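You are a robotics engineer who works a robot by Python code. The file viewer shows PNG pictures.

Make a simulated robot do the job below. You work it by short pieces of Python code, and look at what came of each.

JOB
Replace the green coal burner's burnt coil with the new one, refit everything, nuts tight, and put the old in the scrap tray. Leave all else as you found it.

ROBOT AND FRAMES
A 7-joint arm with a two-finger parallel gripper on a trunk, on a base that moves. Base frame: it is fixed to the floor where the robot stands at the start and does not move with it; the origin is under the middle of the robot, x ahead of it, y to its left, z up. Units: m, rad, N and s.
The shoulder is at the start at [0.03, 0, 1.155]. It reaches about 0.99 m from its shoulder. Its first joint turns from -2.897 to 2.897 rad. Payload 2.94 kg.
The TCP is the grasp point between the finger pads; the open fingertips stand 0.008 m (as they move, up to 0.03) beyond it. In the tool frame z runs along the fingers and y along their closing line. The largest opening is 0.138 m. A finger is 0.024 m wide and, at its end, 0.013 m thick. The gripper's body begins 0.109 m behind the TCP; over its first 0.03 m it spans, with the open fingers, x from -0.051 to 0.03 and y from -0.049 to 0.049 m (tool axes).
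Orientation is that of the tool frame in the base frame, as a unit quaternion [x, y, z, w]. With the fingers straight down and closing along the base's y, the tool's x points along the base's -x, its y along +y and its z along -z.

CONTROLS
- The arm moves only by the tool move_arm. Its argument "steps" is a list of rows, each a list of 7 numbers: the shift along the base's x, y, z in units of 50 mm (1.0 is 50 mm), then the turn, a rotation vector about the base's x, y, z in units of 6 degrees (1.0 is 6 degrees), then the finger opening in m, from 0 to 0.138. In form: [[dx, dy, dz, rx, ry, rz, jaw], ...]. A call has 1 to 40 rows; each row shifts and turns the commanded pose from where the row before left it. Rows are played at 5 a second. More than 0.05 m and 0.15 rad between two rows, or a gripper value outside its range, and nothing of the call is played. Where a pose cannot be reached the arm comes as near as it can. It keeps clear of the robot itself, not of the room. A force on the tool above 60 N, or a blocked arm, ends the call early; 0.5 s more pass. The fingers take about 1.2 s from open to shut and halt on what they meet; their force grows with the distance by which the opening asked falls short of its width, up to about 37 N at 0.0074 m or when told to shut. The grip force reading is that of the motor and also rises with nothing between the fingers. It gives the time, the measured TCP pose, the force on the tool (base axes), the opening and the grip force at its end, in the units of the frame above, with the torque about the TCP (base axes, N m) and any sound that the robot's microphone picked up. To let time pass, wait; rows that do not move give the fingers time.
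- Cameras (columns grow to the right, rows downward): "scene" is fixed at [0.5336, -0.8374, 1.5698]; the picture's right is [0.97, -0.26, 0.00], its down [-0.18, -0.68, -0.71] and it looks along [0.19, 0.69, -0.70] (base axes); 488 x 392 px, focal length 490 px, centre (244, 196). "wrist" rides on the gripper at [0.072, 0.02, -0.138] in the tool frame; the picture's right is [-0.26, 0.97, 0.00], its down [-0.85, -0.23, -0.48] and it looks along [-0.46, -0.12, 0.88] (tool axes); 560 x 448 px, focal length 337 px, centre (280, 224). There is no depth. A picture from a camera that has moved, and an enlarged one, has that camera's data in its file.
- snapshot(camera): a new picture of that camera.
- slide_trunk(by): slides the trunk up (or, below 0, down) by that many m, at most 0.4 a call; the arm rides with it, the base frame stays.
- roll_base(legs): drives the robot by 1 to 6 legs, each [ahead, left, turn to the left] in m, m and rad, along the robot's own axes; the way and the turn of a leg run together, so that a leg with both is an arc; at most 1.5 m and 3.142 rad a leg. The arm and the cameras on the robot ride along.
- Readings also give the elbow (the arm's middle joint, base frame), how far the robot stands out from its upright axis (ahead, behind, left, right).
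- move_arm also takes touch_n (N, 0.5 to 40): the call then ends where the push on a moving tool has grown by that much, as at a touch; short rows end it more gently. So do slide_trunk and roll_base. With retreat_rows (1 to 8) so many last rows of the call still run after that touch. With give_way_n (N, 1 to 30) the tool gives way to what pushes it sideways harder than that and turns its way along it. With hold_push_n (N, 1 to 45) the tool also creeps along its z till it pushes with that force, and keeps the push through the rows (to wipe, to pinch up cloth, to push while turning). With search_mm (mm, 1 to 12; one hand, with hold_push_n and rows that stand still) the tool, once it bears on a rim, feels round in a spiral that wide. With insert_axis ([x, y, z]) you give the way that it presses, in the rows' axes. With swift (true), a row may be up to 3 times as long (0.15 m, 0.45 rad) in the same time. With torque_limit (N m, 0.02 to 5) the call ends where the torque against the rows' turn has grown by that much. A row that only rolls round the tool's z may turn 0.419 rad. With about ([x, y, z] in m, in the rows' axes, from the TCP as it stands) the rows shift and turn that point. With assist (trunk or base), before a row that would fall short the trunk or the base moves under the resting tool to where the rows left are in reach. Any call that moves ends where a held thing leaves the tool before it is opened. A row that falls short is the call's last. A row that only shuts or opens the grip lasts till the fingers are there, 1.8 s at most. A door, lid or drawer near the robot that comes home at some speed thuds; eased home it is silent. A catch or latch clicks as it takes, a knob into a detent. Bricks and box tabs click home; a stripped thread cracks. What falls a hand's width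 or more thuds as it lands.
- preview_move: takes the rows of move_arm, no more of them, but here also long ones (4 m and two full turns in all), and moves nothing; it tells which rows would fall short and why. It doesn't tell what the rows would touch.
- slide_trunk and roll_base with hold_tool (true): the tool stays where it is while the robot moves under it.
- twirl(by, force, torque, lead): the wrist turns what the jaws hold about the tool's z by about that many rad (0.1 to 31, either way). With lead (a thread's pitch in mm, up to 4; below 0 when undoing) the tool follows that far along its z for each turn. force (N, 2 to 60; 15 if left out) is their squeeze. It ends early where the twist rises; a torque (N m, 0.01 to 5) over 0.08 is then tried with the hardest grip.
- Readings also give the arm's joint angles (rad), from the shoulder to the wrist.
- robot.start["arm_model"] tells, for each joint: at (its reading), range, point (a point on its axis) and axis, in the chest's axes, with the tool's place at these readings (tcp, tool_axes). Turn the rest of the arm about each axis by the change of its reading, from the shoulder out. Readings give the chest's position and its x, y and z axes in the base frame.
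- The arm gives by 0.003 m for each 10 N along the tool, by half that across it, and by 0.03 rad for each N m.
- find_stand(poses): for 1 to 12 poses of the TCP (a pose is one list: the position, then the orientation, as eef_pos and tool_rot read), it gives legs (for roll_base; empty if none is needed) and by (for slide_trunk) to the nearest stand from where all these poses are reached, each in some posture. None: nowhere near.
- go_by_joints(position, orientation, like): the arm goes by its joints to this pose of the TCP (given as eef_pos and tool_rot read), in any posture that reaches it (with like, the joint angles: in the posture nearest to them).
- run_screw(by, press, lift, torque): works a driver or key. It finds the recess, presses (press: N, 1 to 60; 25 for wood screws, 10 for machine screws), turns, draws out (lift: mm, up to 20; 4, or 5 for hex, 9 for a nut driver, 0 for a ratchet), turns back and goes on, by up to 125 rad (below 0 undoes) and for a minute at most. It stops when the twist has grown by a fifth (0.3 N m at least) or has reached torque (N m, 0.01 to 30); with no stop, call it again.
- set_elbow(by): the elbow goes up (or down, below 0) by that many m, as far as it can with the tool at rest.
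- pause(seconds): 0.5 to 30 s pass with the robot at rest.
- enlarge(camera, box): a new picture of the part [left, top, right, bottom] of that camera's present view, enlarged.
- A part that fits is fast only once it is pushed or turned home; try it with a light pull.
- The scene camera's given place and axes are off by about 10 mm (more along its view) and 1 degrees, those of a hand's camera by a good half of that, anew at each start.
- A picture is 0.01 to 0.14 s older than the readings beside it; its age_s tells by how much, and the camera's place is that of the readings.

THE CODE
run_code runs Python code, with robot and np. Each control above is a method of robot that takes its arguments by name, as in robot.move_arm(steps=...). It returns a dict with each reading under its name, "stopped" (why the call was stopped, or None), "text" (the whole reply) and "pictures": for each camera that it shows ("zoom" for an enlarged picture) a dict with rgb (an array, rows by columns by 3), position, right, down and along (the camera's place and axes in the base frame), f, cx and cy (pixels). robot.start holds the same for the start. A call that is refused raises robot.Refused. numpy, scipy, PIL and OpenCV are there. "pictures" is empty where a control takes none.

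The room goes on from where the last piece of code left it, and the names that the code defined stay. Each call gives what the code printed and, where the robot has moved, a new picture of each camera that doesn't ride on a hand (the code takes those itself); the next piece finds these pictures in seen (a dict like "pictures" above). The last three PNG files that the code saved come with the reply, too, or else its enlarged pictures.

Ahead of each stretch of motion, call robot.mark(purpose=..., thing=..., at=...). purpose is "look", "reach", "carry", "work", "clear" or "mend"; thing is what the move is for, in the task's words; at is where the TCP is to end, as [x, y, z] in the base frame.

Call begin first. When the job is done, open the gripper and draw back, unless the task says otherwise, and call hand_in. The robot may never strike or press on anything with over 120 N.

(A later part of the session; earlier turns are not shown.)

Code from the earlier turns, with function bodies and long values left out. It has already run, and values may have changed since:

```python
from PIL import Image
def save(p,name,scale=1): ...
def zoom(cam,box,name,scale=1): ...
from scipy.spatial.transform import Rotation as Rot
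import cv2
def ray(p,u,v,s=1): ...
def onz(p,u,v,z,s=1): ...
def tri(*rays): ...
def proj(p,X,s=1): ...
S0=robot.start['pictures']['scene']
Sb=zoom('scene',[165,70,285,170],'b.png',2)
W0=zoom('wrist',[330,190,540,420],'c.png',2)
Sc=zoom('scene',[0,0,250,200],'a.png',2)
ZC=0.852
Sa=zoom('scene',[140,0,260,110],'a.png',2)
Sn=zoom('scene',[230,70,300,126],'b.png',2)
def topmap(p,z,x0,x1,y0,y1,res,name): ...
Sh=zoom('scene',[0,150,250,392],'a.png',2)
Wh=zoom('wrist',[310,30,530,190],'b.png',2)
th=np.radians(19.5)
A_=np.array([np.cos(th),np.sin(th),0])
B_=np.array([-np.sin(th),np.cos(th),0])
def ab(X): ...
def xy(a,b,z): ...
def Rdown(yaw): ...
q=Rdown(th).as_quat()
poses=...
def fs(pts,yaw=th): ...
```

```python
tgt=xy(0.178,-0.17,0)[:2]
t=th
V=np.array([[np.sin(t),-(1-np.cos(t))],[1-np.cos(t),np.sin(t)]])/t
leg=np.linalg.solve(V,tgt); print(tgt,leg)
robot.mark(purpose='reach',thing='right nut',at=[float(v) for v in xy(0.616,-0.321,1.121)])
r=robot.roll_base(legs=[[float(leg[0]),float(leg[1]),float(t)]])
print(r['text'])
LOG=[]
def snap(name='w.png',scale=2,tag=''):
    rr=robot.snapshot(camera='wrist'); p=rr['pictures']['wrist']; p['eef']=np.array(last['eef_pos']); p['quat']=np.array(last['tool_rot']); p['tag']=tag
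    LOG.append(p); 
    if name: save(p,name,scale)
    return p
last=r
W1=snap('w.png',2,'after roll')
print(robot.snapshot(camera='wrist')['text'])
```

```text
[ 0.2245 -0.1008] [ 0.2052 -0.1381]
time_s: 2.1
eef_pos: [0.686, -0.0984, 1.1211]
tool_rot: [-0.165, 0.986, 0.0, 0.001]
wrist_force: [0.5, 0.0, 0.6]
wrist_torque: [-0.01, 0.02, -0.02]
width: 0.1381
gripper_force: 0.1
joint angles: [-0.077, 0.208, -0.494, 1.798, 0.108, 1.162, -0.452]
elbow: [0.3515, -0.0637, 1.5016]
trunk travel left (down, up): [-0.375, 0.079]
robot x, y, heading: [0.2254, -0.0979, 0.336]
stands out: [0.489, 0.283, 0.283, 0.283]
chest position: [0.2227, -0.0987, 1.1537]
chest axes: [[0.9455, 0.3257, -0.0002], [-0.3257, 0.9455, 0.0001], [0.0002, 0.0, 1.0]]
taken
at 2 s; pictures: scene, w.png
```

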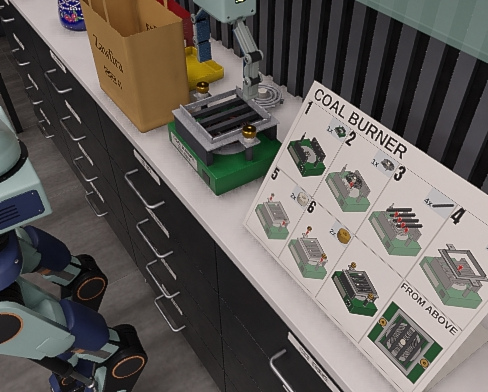

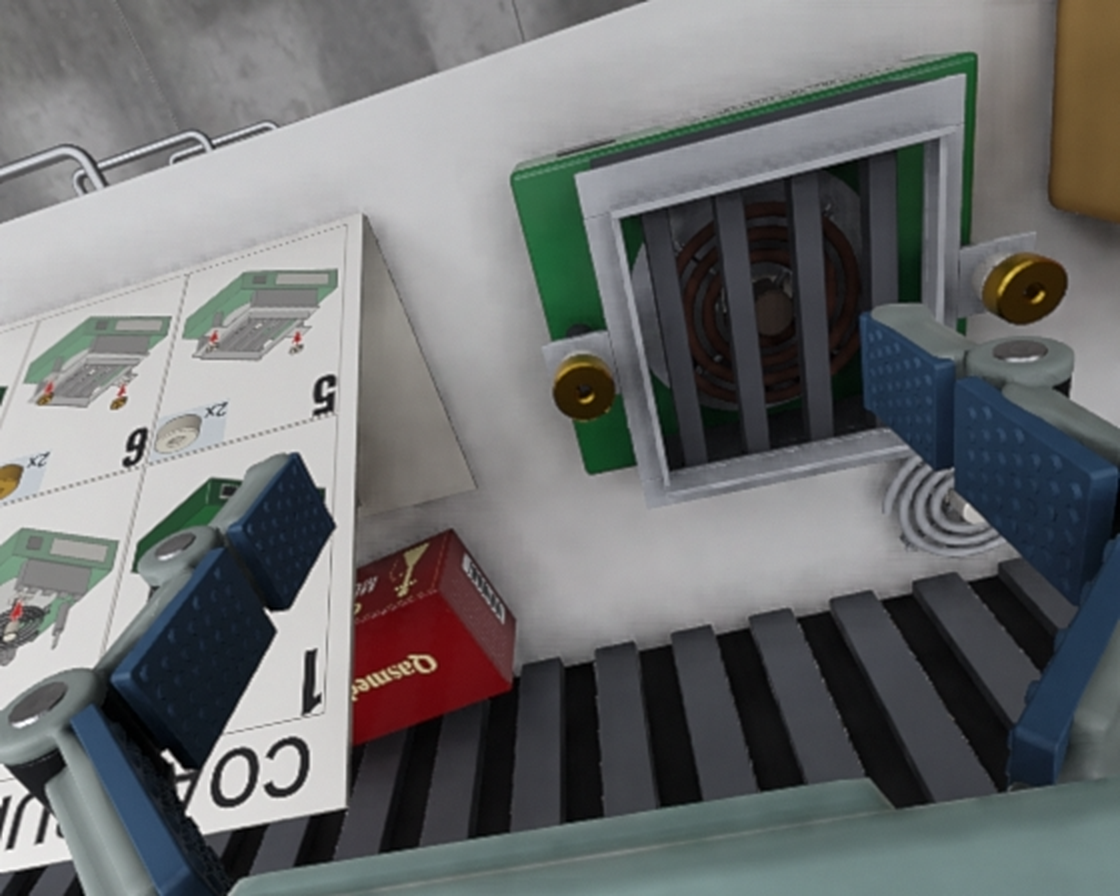

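```python
def wz(box,name,scale=2,tag=''):
    rr=robot.enlarge(camera='wrist',box=box); p=rr['pictures']['zoom']; p['eef']=np.array(last['eef_pos']); p['quat']=np.array(last['tool_rot']); p['tag']=tag
    if name: save(p,name,scale)
    return p
W1a=wz([240,60,400,260],'a.png')
W1b=wz([400,10,560,180],'b.png')
W1c=wz([160,200,560,380],'c.png')
```

```text
at 2 s; pictures: a.png, b.png, c.png
```

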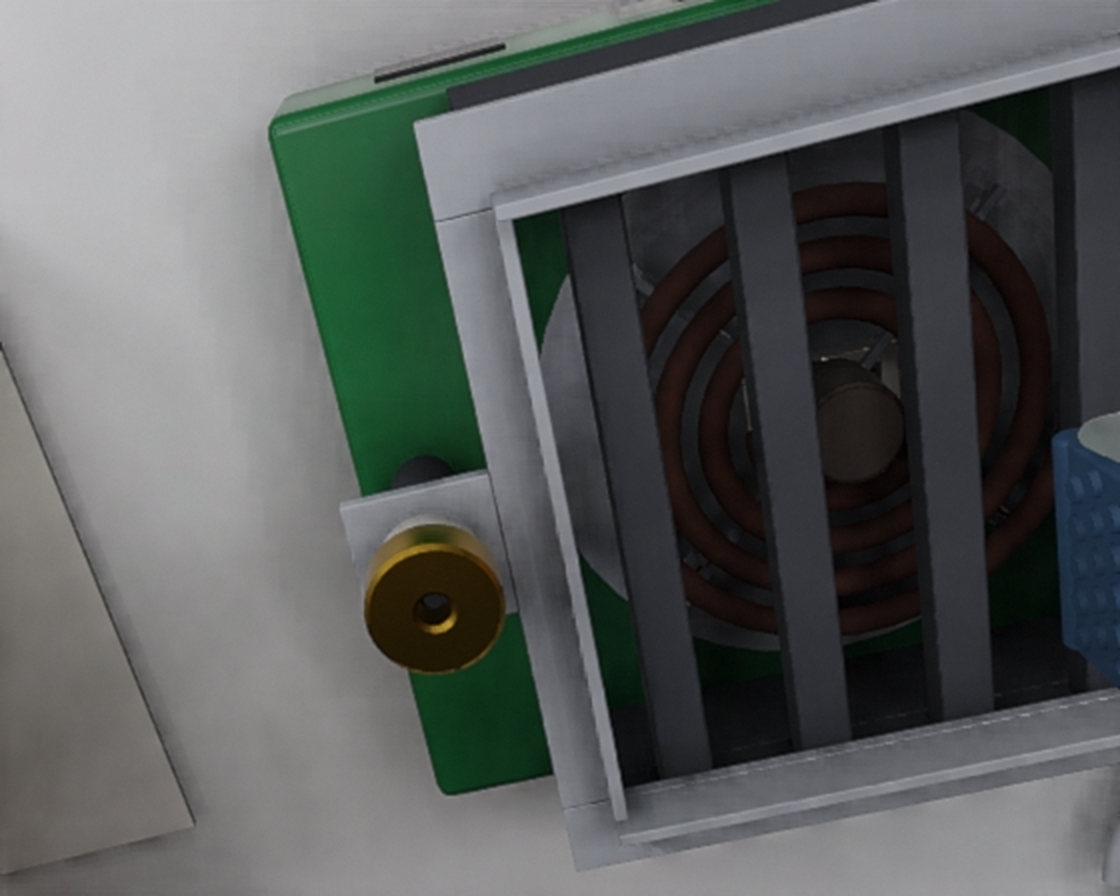

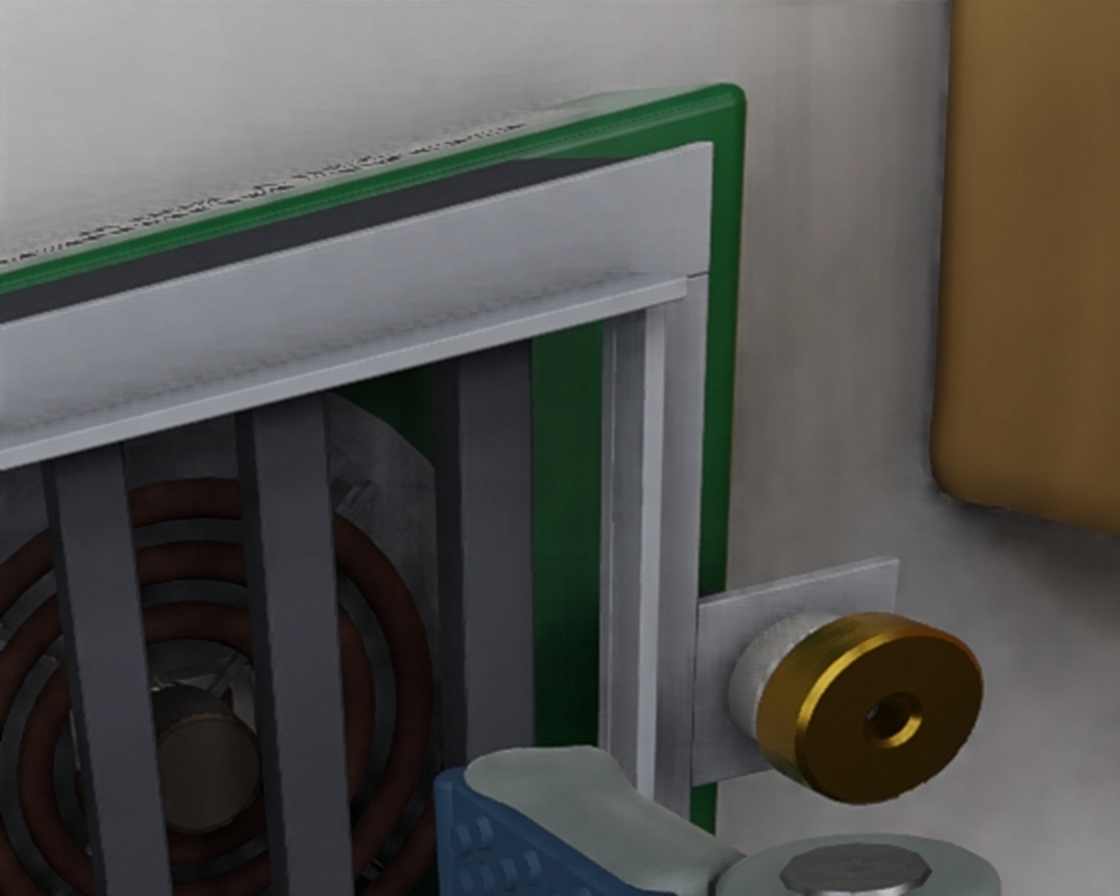

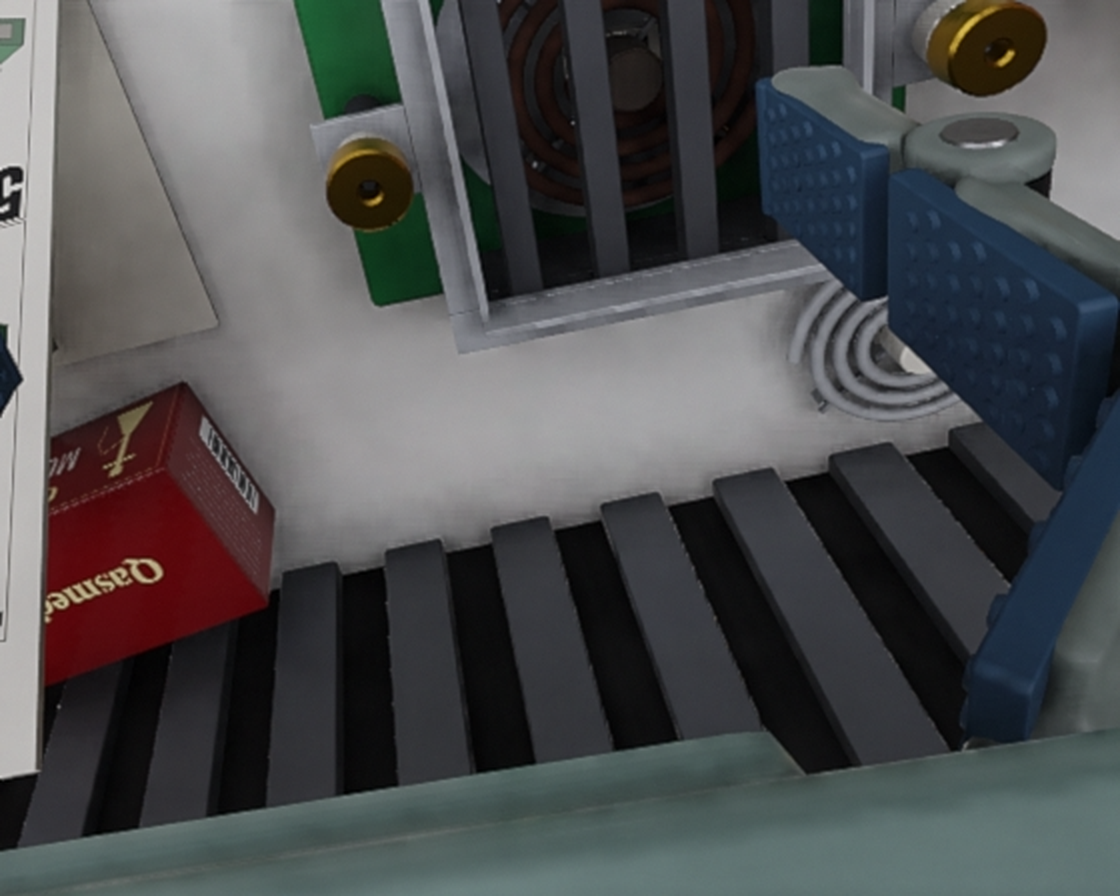

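```python
W1d=wz([100,215,200,315],'a.png')
W1e=wz([410,145,510,245],'b.png')
def tool2base(p): return Rot.from_quat(p['quat']).as_matrix(),p['eef']
R1,t1=tool2base(W1)
print(R1.T@(W1['position']-t1), R1.T@W1['right'],R1.T@W1['down'],R1.T@W1['along'])
W0['eef']=np.array(robot.start['eef_pos']);W0['quat']=np.array(robot.start['tool_rot'])
R1,t1=tool2base(W0)
print(R1.T@(W0['position']-t1), R1.T@W0['right'],R1.T@W0['down'],R1.T@W0['along'])
print(last['tool_rot'],last['eef_pos'],W1['position'],W1a['position'],W1a['right'],W1['right'], W1a['f'],W1a['cx'],W1a['cy'])
for X in [(0.012,0.069,0.008),(-0.012,0.069,0.008),(0.012,-0.069,0.008),(-0.012,-0.069,0.008)]:
    R1,t1=tool2base(W1)
    print(X,proj(W1d if X[1]<0 else W1e,R1@X+t1,2))
```

```text
[ 0.0737  0.0191 -0.1394] [-0.2629  0.9649  0.0007] [-0.8492 -0.231  -0.4748] [-0.458  -0.1253  0.88  ]
[ 0.0727  0.0187 -0.1391] [-0.2635  0.9647 -0.0001] [-0.8494 -0.2321 -0.4739] [-0.4571 -0.1248  0.8805]
[-0.165, 0.986, 0.0, 0.001] [0.686, -0.0984, 1.1211] [ 0.6098 -0.1044  1.2603] [ 0.6098 -0.1044  1.2603] [-0.0656  0.9979 -0.0005] [-0.0656  0.9979 -0.0005] 755.2 190.4 367.4
(0.012, 0.069, 0.008) [231.888  129.1866]
(-0.012, 0.069, 0.008) [262.2581 546.7531]
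(0.012, -0.069, 0.008) [497.8133 131.1014]
(-0.012, -0.069, 0.008) [678.6647 470.1172]
at 2 s; pictures: a.png, b.png
```

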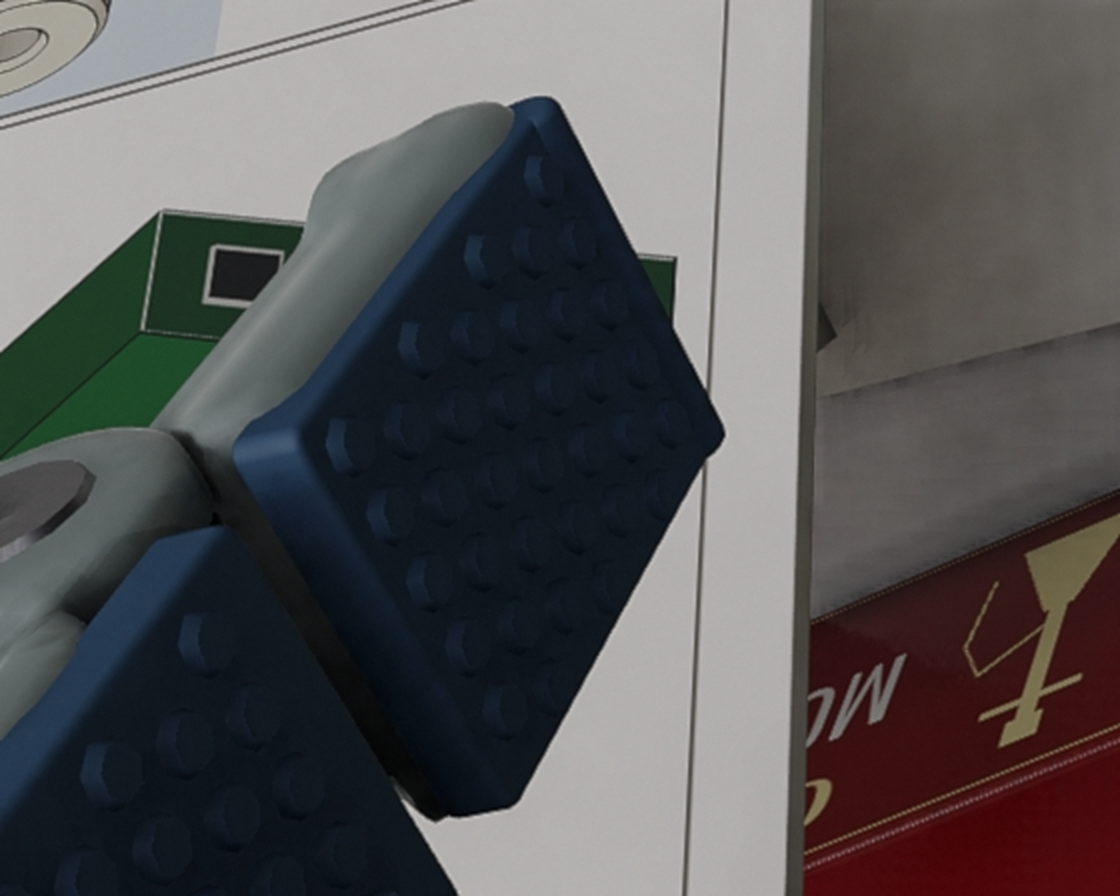

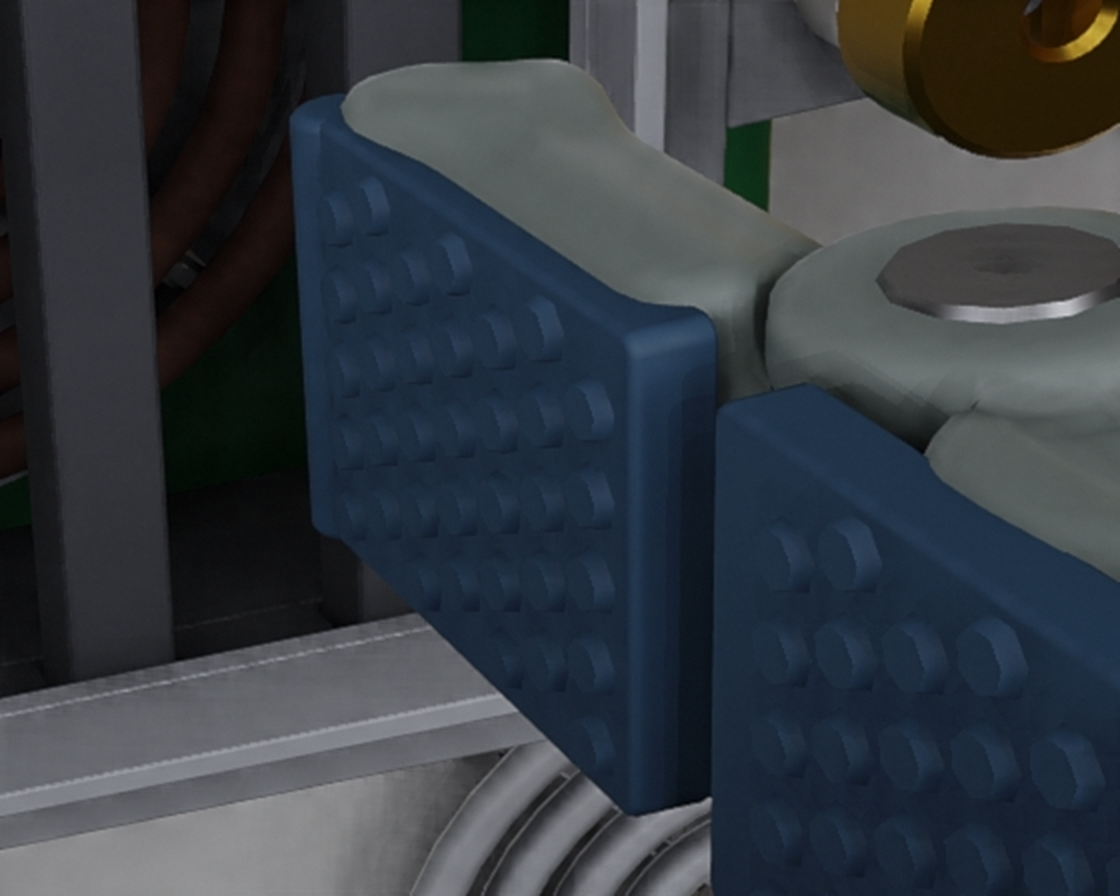

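```python
from scipy.optimize import least_squares
CAMR=np.array([[-0.2632,0.9648,0.0003],[-0.8493,-0.2316,-0.4744],[-0.4576,-0.1250,0.8802]]).T  # columns right,down,along in tool
U_,_,Vt=np.linalg.svd(CAMR);CAMR=U_@Vt
CAMT=np.array([0.0724,0.0196,-0.1384])
def camR(p):
    M=np.array([p['right'],p['down'],p['along']]).T; U_,_,Vt=np.linalg.svd(M); return U_@Vt
def corr(p,e):
    R=camR(p); R2=R@Rot.from_rotvec(e[3:]).as_matrix()
    q=dict(p); q['position']=np.array(p['position'])+R@e[:3]; q['right'],q['down'],q['along']=R2.T
    return q
def toolcam(p):
    q=dict(p); q['position']=CAMT; q['right'],q['down'],q['along']=CAMR.T; return q
def camtool(p):
    R=camR(p)@CAMR.T; return np.array(p['position'])-R@CAMT,R
# observations: name -> list of (pic,u,v,scale,isWrist)
OBS={
'nutA':[(Sb,679,458),(W0,483,692),(W1a,435,611)],
'nutB':[(Sb,313,111),(W1b,892,720)],
'F1':[(Sb,351,628),(W0,388,424),(W1a,415,124)],
'F2':[(Sb,916,409),(W1a,577,870)],
'F3':[(Sb,72,320),(W1b,712,143)],
'tabA':[(Sb,659,603),(W0,391,607),(W1a,341,504)],
'tabB':[(Sb,243,190),(W1b,898,559)],
'rimF1':[(Sb,383,531),(W1a,496,207),(W0,462,486)],
'rimF2':[(Sb,135,273),(W1b,686,279)],
'rimB1':[(Sb,847,355),(W1a,621,841),(W0,628,732)],
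'boardback':[(W0,288,663),(W1a,194,825)],
'board':[(W0,45,391),(W1,362,213)],
'redbox':[(W0,265,725),(W1c,184,382)],
'oldknob':[(W0,715,464),(W1a,858,432)],
}
SCENEPOS=np.array(S0['position'])
def iswrist(p): return np.linalg.norm(np.array(p['position'])-SCENEPOS)>0.01
FING=[(W1d,553,88,1,-1,0),(W1d,730,437,-1,-1,0),(W1d,298,432,1,-1,1),(W1d,518,812,-1,-1,1),(W1e,289,108,1,1,0),(W1e,314,530,-1,1,0),(W1e,630,345,1,1,1),(W1e,632,818,-1,1,1)]
LEVEL=[['nutA','nutB'],['F1','F2','F3','tabA','tabB'],['rimF1','rimF2','rimB1']]
def BA(verbose=True,posesig=0.0004):
    global ES,EW,PT
    names=list(OBS)
    X0=[tri(*[ray(o[0],o[1],o[2],2) for o in OBS[n]])[0] for n in names]
    keys=sorted({tuple(np.round(o[0]['position'],4)) for n in names for o in OBS[n] if iswrist(o[0])})
    def unpack(x):
        return x[:6],x[6:12],x[12:18],x[18:18+3*len(names)].reshape(-1,3),x[18+3*len(names):].reshape(-1,6)
    def res(x,show=False):
        es,ew,g,P,D=unpack(x); r=[]
        r+=list(es[:3]/0.01)+list(es[3:]/0.015)+list(ew[:3]/0.005)+list(ew[3:]/0.009)
        r+=[(g[0]-0.012)/0.001,(g[1]-0.069)/0.001,(g[2]-0.008)/0.001,(g[3]-0.012)/0.001,(g[4]-0.069)/0.002,(g[5]+0.025)/0.02]
        r+=list((D[:,:3]/posesig).ravel())+list((D[:,3:]/0.001).ravel())
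        for n,X in zip(names,P):
            for o in OBS[n]:
                p=o[0]
                e=ew+D[keys.index(tuple(np.round(p['position'],4)))] if iswrist(p) else es
                d=proj(corr(p,e),X,2)-np.array(o[1:3]); r+=list(d/2.0)
                if show and np.linalg.norm(d)>3: print('  resid',n,d)
        for p,u,v,sx,sy,k in FING:
            X=np.array([sx*g[3*k],sy*g[3*k+1],g[3*k+2]])
            d=proj(corr(toolcam(p),ew),X,2)-np.array([u,v]); r+=list(d/5.0)
            if show and np.linalg.norm(d)>6: print('  finger',d)
        for L in LEVEL:
            zs=np.array([P[names.index(n)][2] for n in L]); r+=list((zs-zs.mean())/0.0003)
        return np.array(r)
    x0=np.concatenate([np.zeros(12),[0.012,0.069,0.008,0.012,0.069,-0.025],np.ravel(X0),np.zeros(6*len(keys))])
    s=least_squares(res,x0,x_scale=0.001)
    ES,EW,g,P,D=unpack(s.x); PT=dict(zip(names,P))
    C=np.linalg.inv(s.jac.T@s.jac); sd=np.sqrt(np.diag(C))
    if verbose:
        res(s.x,True); print('cost',s.cost,'ES',ES,'\nEW',EW,'+-',sd[6:12],'\nfinger',g)
        for i,n in enumerate(names): print(n,PT[n],ab(PT[n]),'+-',sd[18+3*i:21+3*i])
    return D
BA()
```

```text
resid nutA [-1.7496 -3.1778]
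  resid tabA [-0.6811 -3.1617]
  resid rimF1 [-1.5301 -3.5958]
  resid rimB1 [-1.6     2.8865]
  resid rimB1 [1.6543 9.2318]
cost 30.96483289471925 ES [-0.004   0.0001  0.0151  0.0029 -0.0116 -0.0105] 
EW [-0.006  -0.0002 -0.0014 -0.0086  0.0118 -0.0062] +- [0.0007 0.0008 0.002  0.0036 0.0039 0.0012] 
finger [ 0.0122  0.0687  0.0079  0.0118  0.0702 -0.0239]
nutA [ 0.7293 -0.089   0.9935] [ 0.6577 -0.3273  0.9935] +- [0.0013 0.0008 0.0024]
nutB [0.6717 0.0884 0.9934] [ 0.6626 -0.1409  0.9934] +- [0.0012 0.0015 0.0024]
F1 [ 0.6444 -0.0995  0.9647] [ 0.5742 -0.3089  0.9647] +- [0.0011 0.0007 0.0024]
F2 [ 0.8052 -0.047   0.9648] [ 0.7433 -0.3131  0.9648] +- [0.0016 0.0011 0.0024]
F3 [0.5969 0.0474 0.9648] [ 0.5785 -0.1546  0.9648] +- [0.0012 0.0012 0.0024]
tabA [ 0.7193 -0.1084  0.9649] [ 0.6419 -0.3423  0.9649] +- [0.0013 0.0009 0.0024]
tabB [0.6523 0.0994 0.9648] [ 0.6481 -0.124   0.9648] +- [0.0012 0.0015 0.0024]
rimF1 [ 0.6558 -0.0844  0.9807] [ 0.59   -0.2984  0.9807] +- [0.0011 0.0007 0.0024]
rimF2 [0.6145 0.0416 0.9805] [ 0.5931 -0.1659  0.9805] +- [0.0012 0.0012 0.0024]
rimB1 [ 0.7865 -0.0414  0.9802] [ 0.7276 -0.3016  0.9802] +- [0.0015 0.001  0.0024]
boardback [ 0.8626 -0.1465  0.8669] [ 0.7642 -0.4261  0.8669] +- [0.0028 0.0015 0.004 ]
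board [ 0.6845 -0.2128  0.868 ] [ 0.5743 -0.4291  0.868 ] +- [0.002  0.0014 0.0033]
redbox [ 0.8945 -0.1634  0.8719] [ 0.7887 -0.4526  0.8719] +- [0.0038 0.0017 0.0044]
oldknob [ 0.6998 -0.0002  0.9512] [ 0.6596 -0.2338  0.9512] +- [0.0014 0.0011 0.0027]
at 2 s; pictures: none, as the robot has not moved
```

```python
OBS['rimB1']=OBS['rimB1'][:2]
_=BA(False)
CMD={'p':np.array(last['eef_pos'],float),'R':Rot.from_quat(last['tool_rot']),'jaw':0.138}
def yaw_of(R):
    x=R.apply([-1,0,0]); return np.arctan2(x[1],x[0])
def mkrows(wps,v=0.035,w=0.13,ease=True):
    """wps: list of (pos, R or yaw or None, jaw or None[, v]); straight legs, eased at the start and end"""
    p=CMD['p'].copy();R=CMD['R'];j=CMD['jaw'];rows=[]
    for i,wp in enumerate(wps):
        p2=np.array(wp[0],float) if wp[0] is not None else p
        R2=wp[1] if len(wp)>1 else None
        R2=R if R2 is None else (R2 if isinstance(R2,Rot) else Rdown(R2))
        j2=j if len(wp)<3 or wp[2] is None else wp[2]
        vv=wp[3] if len(wp)>3 else v
        rv=(R2*R.inv()).as_rotvec(); d=p2-p
        n=max(1,int(np.ceil(max(np.linalg.norm(d)/vv,np.linalg.norm(rv)/w)-1e-9)))
        wts=[1.0]*n
        if ease and n>=2:
            if i==0: wts=[0.5]+wts
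            if i==len(wps)-1: wts=wts+[0.5]
        wts=np.array(wts)/sum(wts); c=np.cumsum(wts)
        for k in range(len(wts)):
            rows.append([float(x) for x in list(d*wts[k]/0.05)+list(np.degrees(rv*wts[k])/6)+[j+(j2-j)*c[k]]])
        p,R,j=p2,R2,j2
    return rows,p,R,j
def show(r):
    e=np.array(r['eef_pos']); Rm=Rot.from_quat(r['tool_rot'])
    print('t',r['time_s'],'stop:',r['stopped'],'| pos',e,'ab',ab(e),'err(mm)',np.round((e-CMD['p'])*1000,1),'yaw-th %.1f'%np.degrees(yaw_of(Rm)-th),'roterr',np.round((Rm*CMD['R'].inv()).as_rotvec(),3),
      '\n   F',r['wrist_force'],'T',r['wrist_torque'],'w',r['width'],'gf',r['gripper_force'],'q',r['joint angles'])
    std=('time_s','eef_pos','tool_rot','wrist_force','wrist_torque','width','gripper_force','joint angles','elbow','trunk travel','robot x','stands out','chest')
    for l in r['text'].split('\n'):
        if l.strip() and not l.startswith(std): print('   >',l)
def resync(r):
    CMD['p']=np.array(r['eef_pos'],float); CMD['R']=Rot.from_quat(r['tool_rot'])
def go(wps,v=0.035,w=0.13,ease=True,still=0,**kw):
    global last
    rows,p,R,j=mkrows(wps,v,w,ease)
    rows+= [[0,0,0,0,0,0,float(j)]]*still
    r=robot.move_arm(steps=rows,**kw); last=r
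    CMD.update(p=p,R=R,jaw=j)
    show(r)
    if r['stopped']: resync(r)
    return r
def mark(purpose,thing,at): robot.mark(purpose=purpose,thing=thing,at=[float(x) for x in at])
nA=PT['nutA']
tg=np.array([nA[0],nA[1],1.055])
mark('reach','right nut',[nA[0],nA[1],1.008])
r=go([(tg,th-np.radians(40),0.044)])
W2=snap('w.png',2,'above nut A')
print(camtool(W2)[0])
```

```text
t 4.2 stop: None | pos [ 0.7294 -0.0891  1.055 ] ab [ 0.6578 -0.3275  1.055 ] err(mm) [0.3 0.5 0. ] yaw-th -40.1 roterr [-0.004  0.001 -0.002] 
   F [1.2, -0.4, -0.7] T [-0.02, -0.04, -0.04] w 0.0442 gf 0.2 q [-0.112, 0.414, -0.562, 1.751, 0.246, 1.049, 0.154]
   > joints allow a turn about the tool's z of: [3.491, -3.491]
[ 0.7286 -0.0911  1.055 ]
at 4 s; pictures: scene, w.png
```

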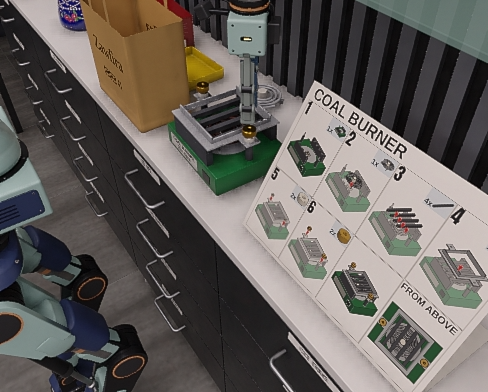

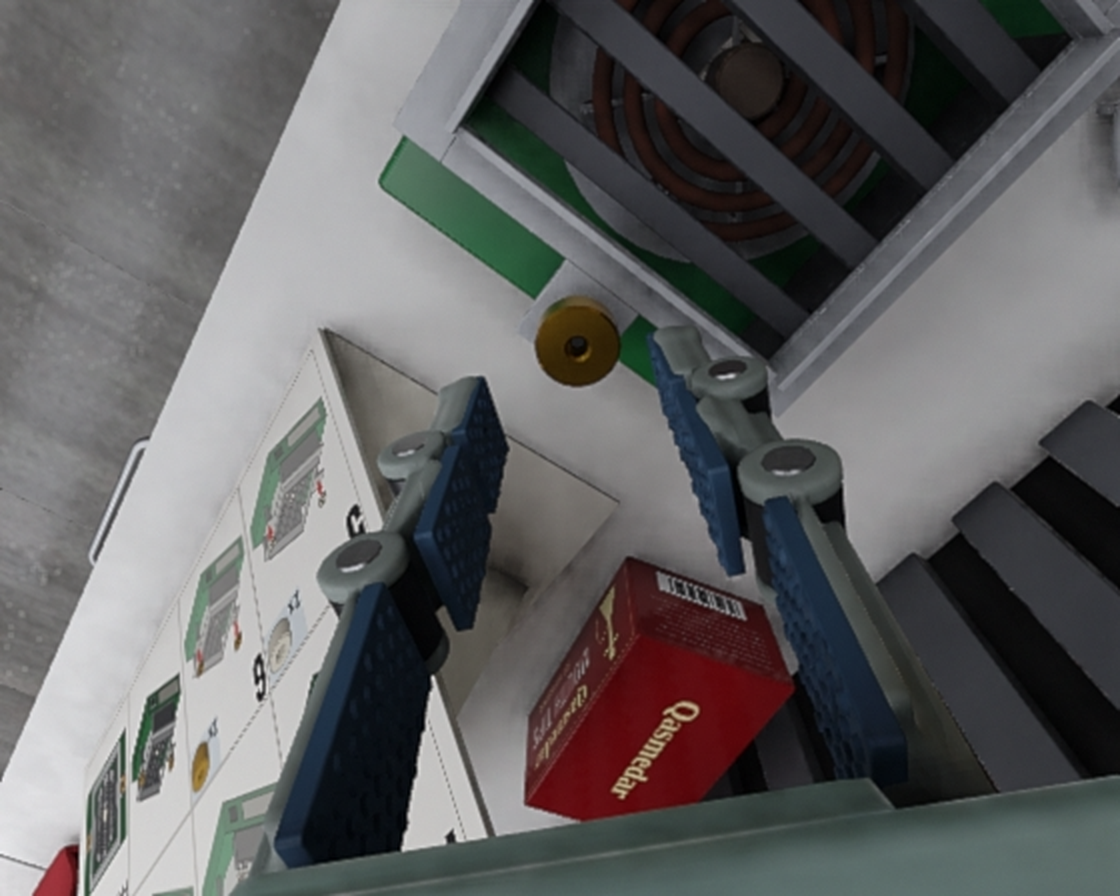

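```python
rr=robot.snapshot(camera='wrist'); print(rr.keys(), {k:v for k,v in rr['pictures']['wrist'].items() if k!='rgb'})
print(W2['position'])
R1,t1=tool2base(W2)
print(R1.T@(W2['position']-t1), R1.T@W2['right'],R1.T@W2['down'],R1.T@W2['along'])
W2a=wz([225,115,345,245],'a.png')
W2b=wz([180,20,300,130],'b.png')
W2c=wz([310,130,430,300],'c.png')
```

```text
dict_keys(['stopped', 'text', 'taken', 'pictures']) {'position': array([ 0.6675, -0.0469,  1.1932]), 'right': array([ 0.5845,  0.8114, -0.0025]), 'down': array([ 0.7137, -0.5127,  0.4773]), 'along': array([ 0.386 , -0.2807, -0.8787]), 'f': 337.1, 'cx': 280.0, 'cy': 224.0, 'age_s': 0.033}
[ 0.6675 -0.0469  1.1932]
[ 0.0727  0.0172 -0.1383] [-0.2613  0.9653 -0.0011] [-0.8489 -0.2304 -0.4758] [-0.4595 -0.1233  0.8795]
at 4 s; pictures: a.png, b.png, c.png
```

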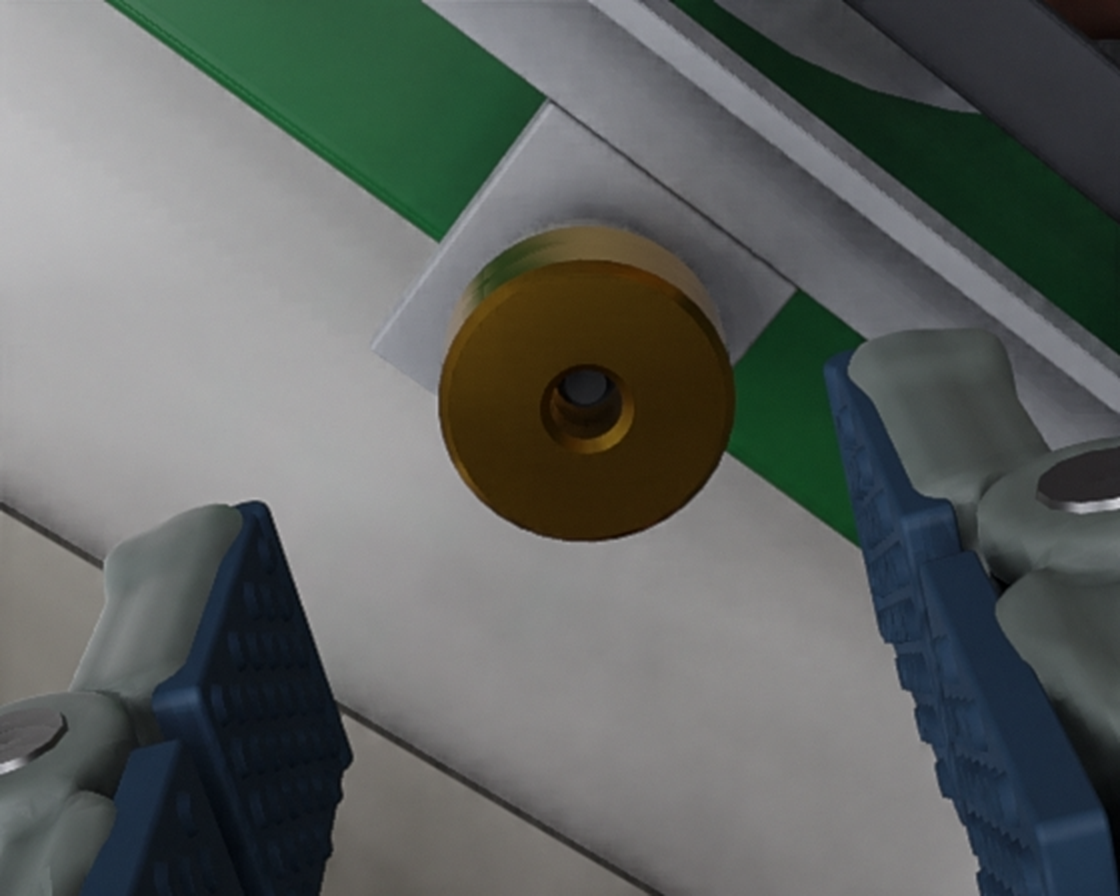

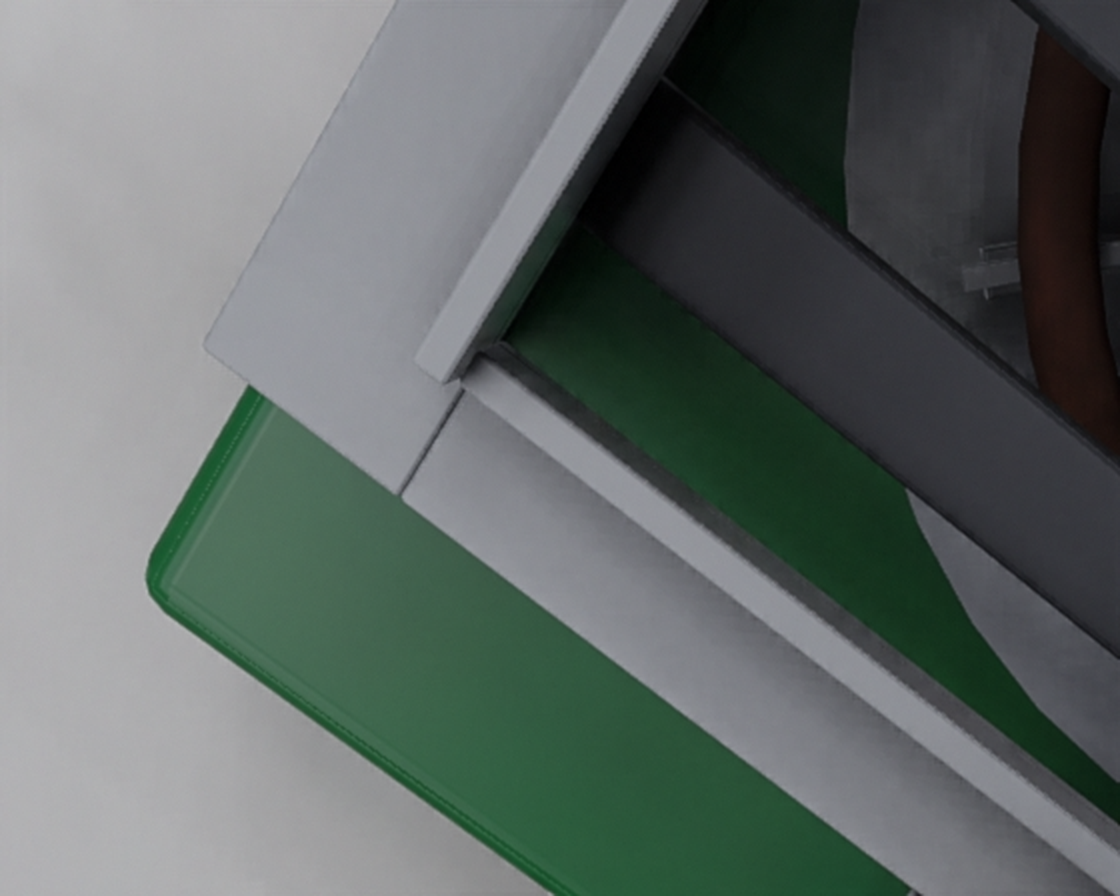

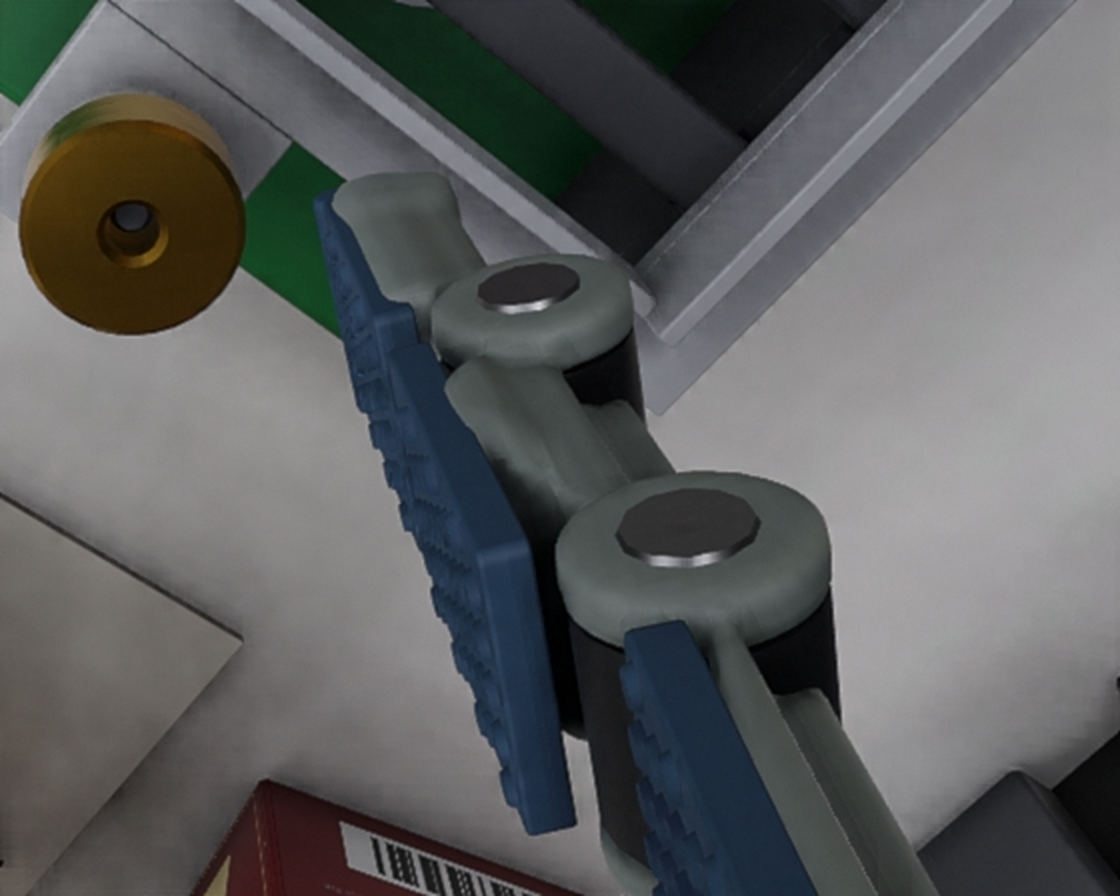

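```python
r=robot.pause(seconds=0.5); last=r; show(r)
W2n=snap(None); print(W2n['position'],camtool(W2n)[0], (Rot.from_matrix(camtool(W2n)[1])*CMD['R'].inv()).as_rotvec())
R1,t1=tool2base(W2n)
print(R1.T@(W2n['position']-t1), R1.T@W2n['right'],R1.T@W2n['down'],R1.T@W2n['along'])
print(r['text'])
```

```text
t 4.7 stop: None | pos [ 0.7294 -0.0891  1.0551] ab [ 0.6578 -0.3275  1.0551] err(mm) [0.3 0.5 0.1] yaw-th -40.0 roterr [-0.004  0.001 -0.   ] 
   F [-0.6, 0.7, 1.2] T [0.0, 0.01, 0.01] w 0.0442 gf 0.1 q [-0.112, 0.414, -0.562, 1.751, 0.246, 1.047, 0.154]
   > mean force: [-0.4, -0.43, 0.08]
[ 0.6674 -0.0469  1.1932] [ 0.7286 -0.0911  1.0551] [-0.0038 -0.0017  0.0008]
[ 0.0728  0.0173 -0.1382] [-0.2623  0.9649 -0.0013] [-0.8485 -0.2313 -0.4761] [-0.4597 -0.1237  0.8794]
time_s: 4.7
eef_pos: [0.7294, -0.0891, 1.0551]
tool_rot: [0.178, 0.984, -0.002, 0.0]
wrist_force: [-0.6, 0.7, 1.2]
mean force: [-0.4, -0.43, 0.08]
wrist_torque: [0.0, 0.01, 0.01]
width: 0.0442
gripper_force: 0.1
joint angles: [-0.112, 0.414, -0.562, 1.751, 0.246, 1.047, 0.154]
elbow: [0.4134, -0.0304, 1.4749]
trunk travel left (down, up): [-0.375, 0.079]
robot x, y, heading: [0.2215, -0.0981, 0.333]
stands out: [0.534, 0.283, 0.283, 0.283]
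chest position: [0.2231, -0.0988, 1.1537]
chest axes: [[0.9454, 0.326, 0.0], [-0.326, 0.9454, 0.0], [0.0, 0.0, 1.0]]
at 5 s; pictures: scene
```

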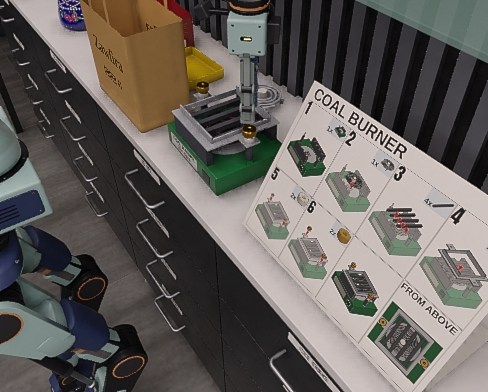

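```python
OBS['nutA'].append((W2a,587.5,408)); OBS['tabA'].append((W2a,373,348)); OBS['F1'].append((W2b,204,346)); OBS['rimF1'].append((W2b,415,358))
OBS['F2'].append((W2c,660,414)); OBS['rimB1'].append((W2c,672,347)); OBS['boardback'].append((W2c,243,640)); OBS['redbox'].append((W2c,265,780))
OBS['oldknob'].append((W2,752,82))
D=BA(posesig=0.0007); print(D)
def tc(p): return corr(toolcam(p),EW)
def onplane(p,u,v,n,d,s=2):
    o,dd=ray(p,u,v,s); n=np.array(n,float); return o+dd*(d-o@n)/(dd@n)
for k,uv,x in [('L tip+',(264,497),0.012),('L tip-',(354,760),-0.012),('L base+',(199,692),0.012),('R tip+',(823,362),0.012),('R base+',(902,517),0.012)]:
    print(k,onplane(tc(W2a),*uv,[1,0,0],x), onplane(tc(W2a),*uv,[0,1,0],0.0221*(1 if k[0]=='R' else -1)))
zt=W2n['eef'][2]-PT['nutA'][2]
print('nut in tool',onplane(tc(W2a),587.5,408,[0,0,1],zt))
print('nut dia',np.linalg.norm(onplane(tc(W2a),439,400,[0,0,1],zt+0.001)-onplane(tc(W2a),735,400,[0,0,1],zt+0.001)),'hole',np.linalg.norm(onplane(tc(W2a),551,405,[0,0,1],zt+0.001)-onplane(tc(W2a),623,405,[0,0,1],zt+0.001)))
```

```text
cost 12.924719464074764 ES [-0.0042  0.0032  0.0071  0.0019 -0.0113 -0.0089] 
EW [-0.0049  0.0013 -0.0018  0.0008  0.0054 -0.0074] +- [0.0006 0.0007 0.0019 0.0033 0.0033 0.0012] 
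finger [ 0.0122  0.0689  0.008   0.0118  0.0701 -0.0244]
nutA [ 0.7292 -0.0897  0.9899] [ 0.6575 -0.328   0.9899] +- [0.001  0.0007 0.0021]
nutB [0.6715 0.0894 0.99  ] [ 0.6629 -0.1398  0.99  ] +- [0.0011 0.0013 0.0022]
F1 [ 0.6437 -0.1006  0.9614] [ 0.5732 -0.3097  0.9614] +- [0.001  0.0006 0.0021]
F2 [ 0.8056 -0.0479  0.9615] [ 0.7434 -0.314   0.9615] +- [0.0013 0.0008 0.0022]
F3 [0.5957 0.0483 0.9614] [ 0.5777 -0.1533  0.9614] +- [0.0011 0.0011 0.0022]
tabA [ 0.7195 -0.1096  0.9614] [ 0.6416 -0.3435  0.9614] +- [0.001  0.0007 0.0021]
tabB [0.6518 0.1003 0.9614] [ 0.6479 -0.123   0.9614] +- [0.0011 0.0014 0.0022]
rimF1 [ 0.6546 -0.0852  0.9783] [ 0.5886 -0.2989  0.9783] +- [0.0009 0.0006 0.0021]
rimF2 [0.6136 0.0419 0.9782] [ 0.5923 -0.1653  0.9782] +- [0.0011 0.001  0.0021]
rimB1 [ 0.7872 -0.0424  0.9782] [ 0.7279 -0.3027  0.9782] +- [0.0012 0.0008 0.0021]
boardback [ 0.8646 -0.1491  0.8584] [ 0.7652 -0.4291  0.8584] +- [0.0019 0.0013 0.0034]
board [ 0.6829 -0.215   0.8638] [ 0.5719 -0.4307  0.8638] +- [0.0018 0.0013 0.0032]
redbox [ 0.8991 -0.1657  0.8608] [ 0.7922 -0.4563  0.8608] +- [0.0023 0.0014 0.0035]
oldknob [0.7001 0.     0.9457] [ 0.6599 -0.2336  0.9457] +- [0.0012 0.0009 0.0025]
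[[-0.0001 -0.0001 -0.      0.0001 -0.0001 -0.0001]
 [-0.0002  0.0002  0.0002  0.      0.0001 -0.0001]
 [ 0.0001 -0.0002 -0.0003 -0.0001 -0.0001  0.0003]]
L tip+ [ 0.012  -0.0225  0.0297] [ 0.0126 -0.0221  0.0279]
L tip- [-0.012  -0.0223  0.029 ] [-0.0116 -0.0221  0.0282]
L base+ [ 0.012  -0.0235 -0.0038] [ 0.0143 -0.0221 -0.0089]
R tip+ [0.012  0.0221 0.0288] [0.0122 0.0221 0.0283]
R base+ [ 0.012   0.0236 -0.0028] [ 0.0225  0.0221 -0.0264]
nut in tool [-0.      0.0016  0.0652]
nut dia 0.02766714203218455 hole 0.006737056049598618
at 5 s; pictures: none, as the robot has not moved
```

```python
tg=CMD['p']+np.array([0.0006,0.0014,0]); tg[2]=1.009
r=go([(tg,None,0.040)],v=0.02)
W3=snap(None,2,'around nut A'); print(camtool(W3)[0],camtool(W3)[0]-W3['eef'])
W3a=wz([225,155,355,275],'a.png')
Sx=zoom('scene',[215,95,285,155],'b.png',2)
```

```text
t 6.1 stop: None | pos [ 0.7287 -0.0886  1.0096] ab [ 0.6573 -0.3268  1.0096] err(mm) [-1.  -0.4  0.6] yaw-th -40.0 roterr [-0.006  0.001 -0.   ] 
   F [0.2, -0.1, 0.2] T [-0.01, 0.01, -0.01] w 0.04 gf 0.0 q [-0.089, 0.478, -0.532, 1.799, 0.286, 0.942, 0.126]
   > joints allow a turn about the tool's z of: [3.491, -4.189]
[ 0.729  -0.09    1.0112] [ 0.0003 -0.0014  0.0016]
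at 6 s; pictures: scene, a.png, b.png
```

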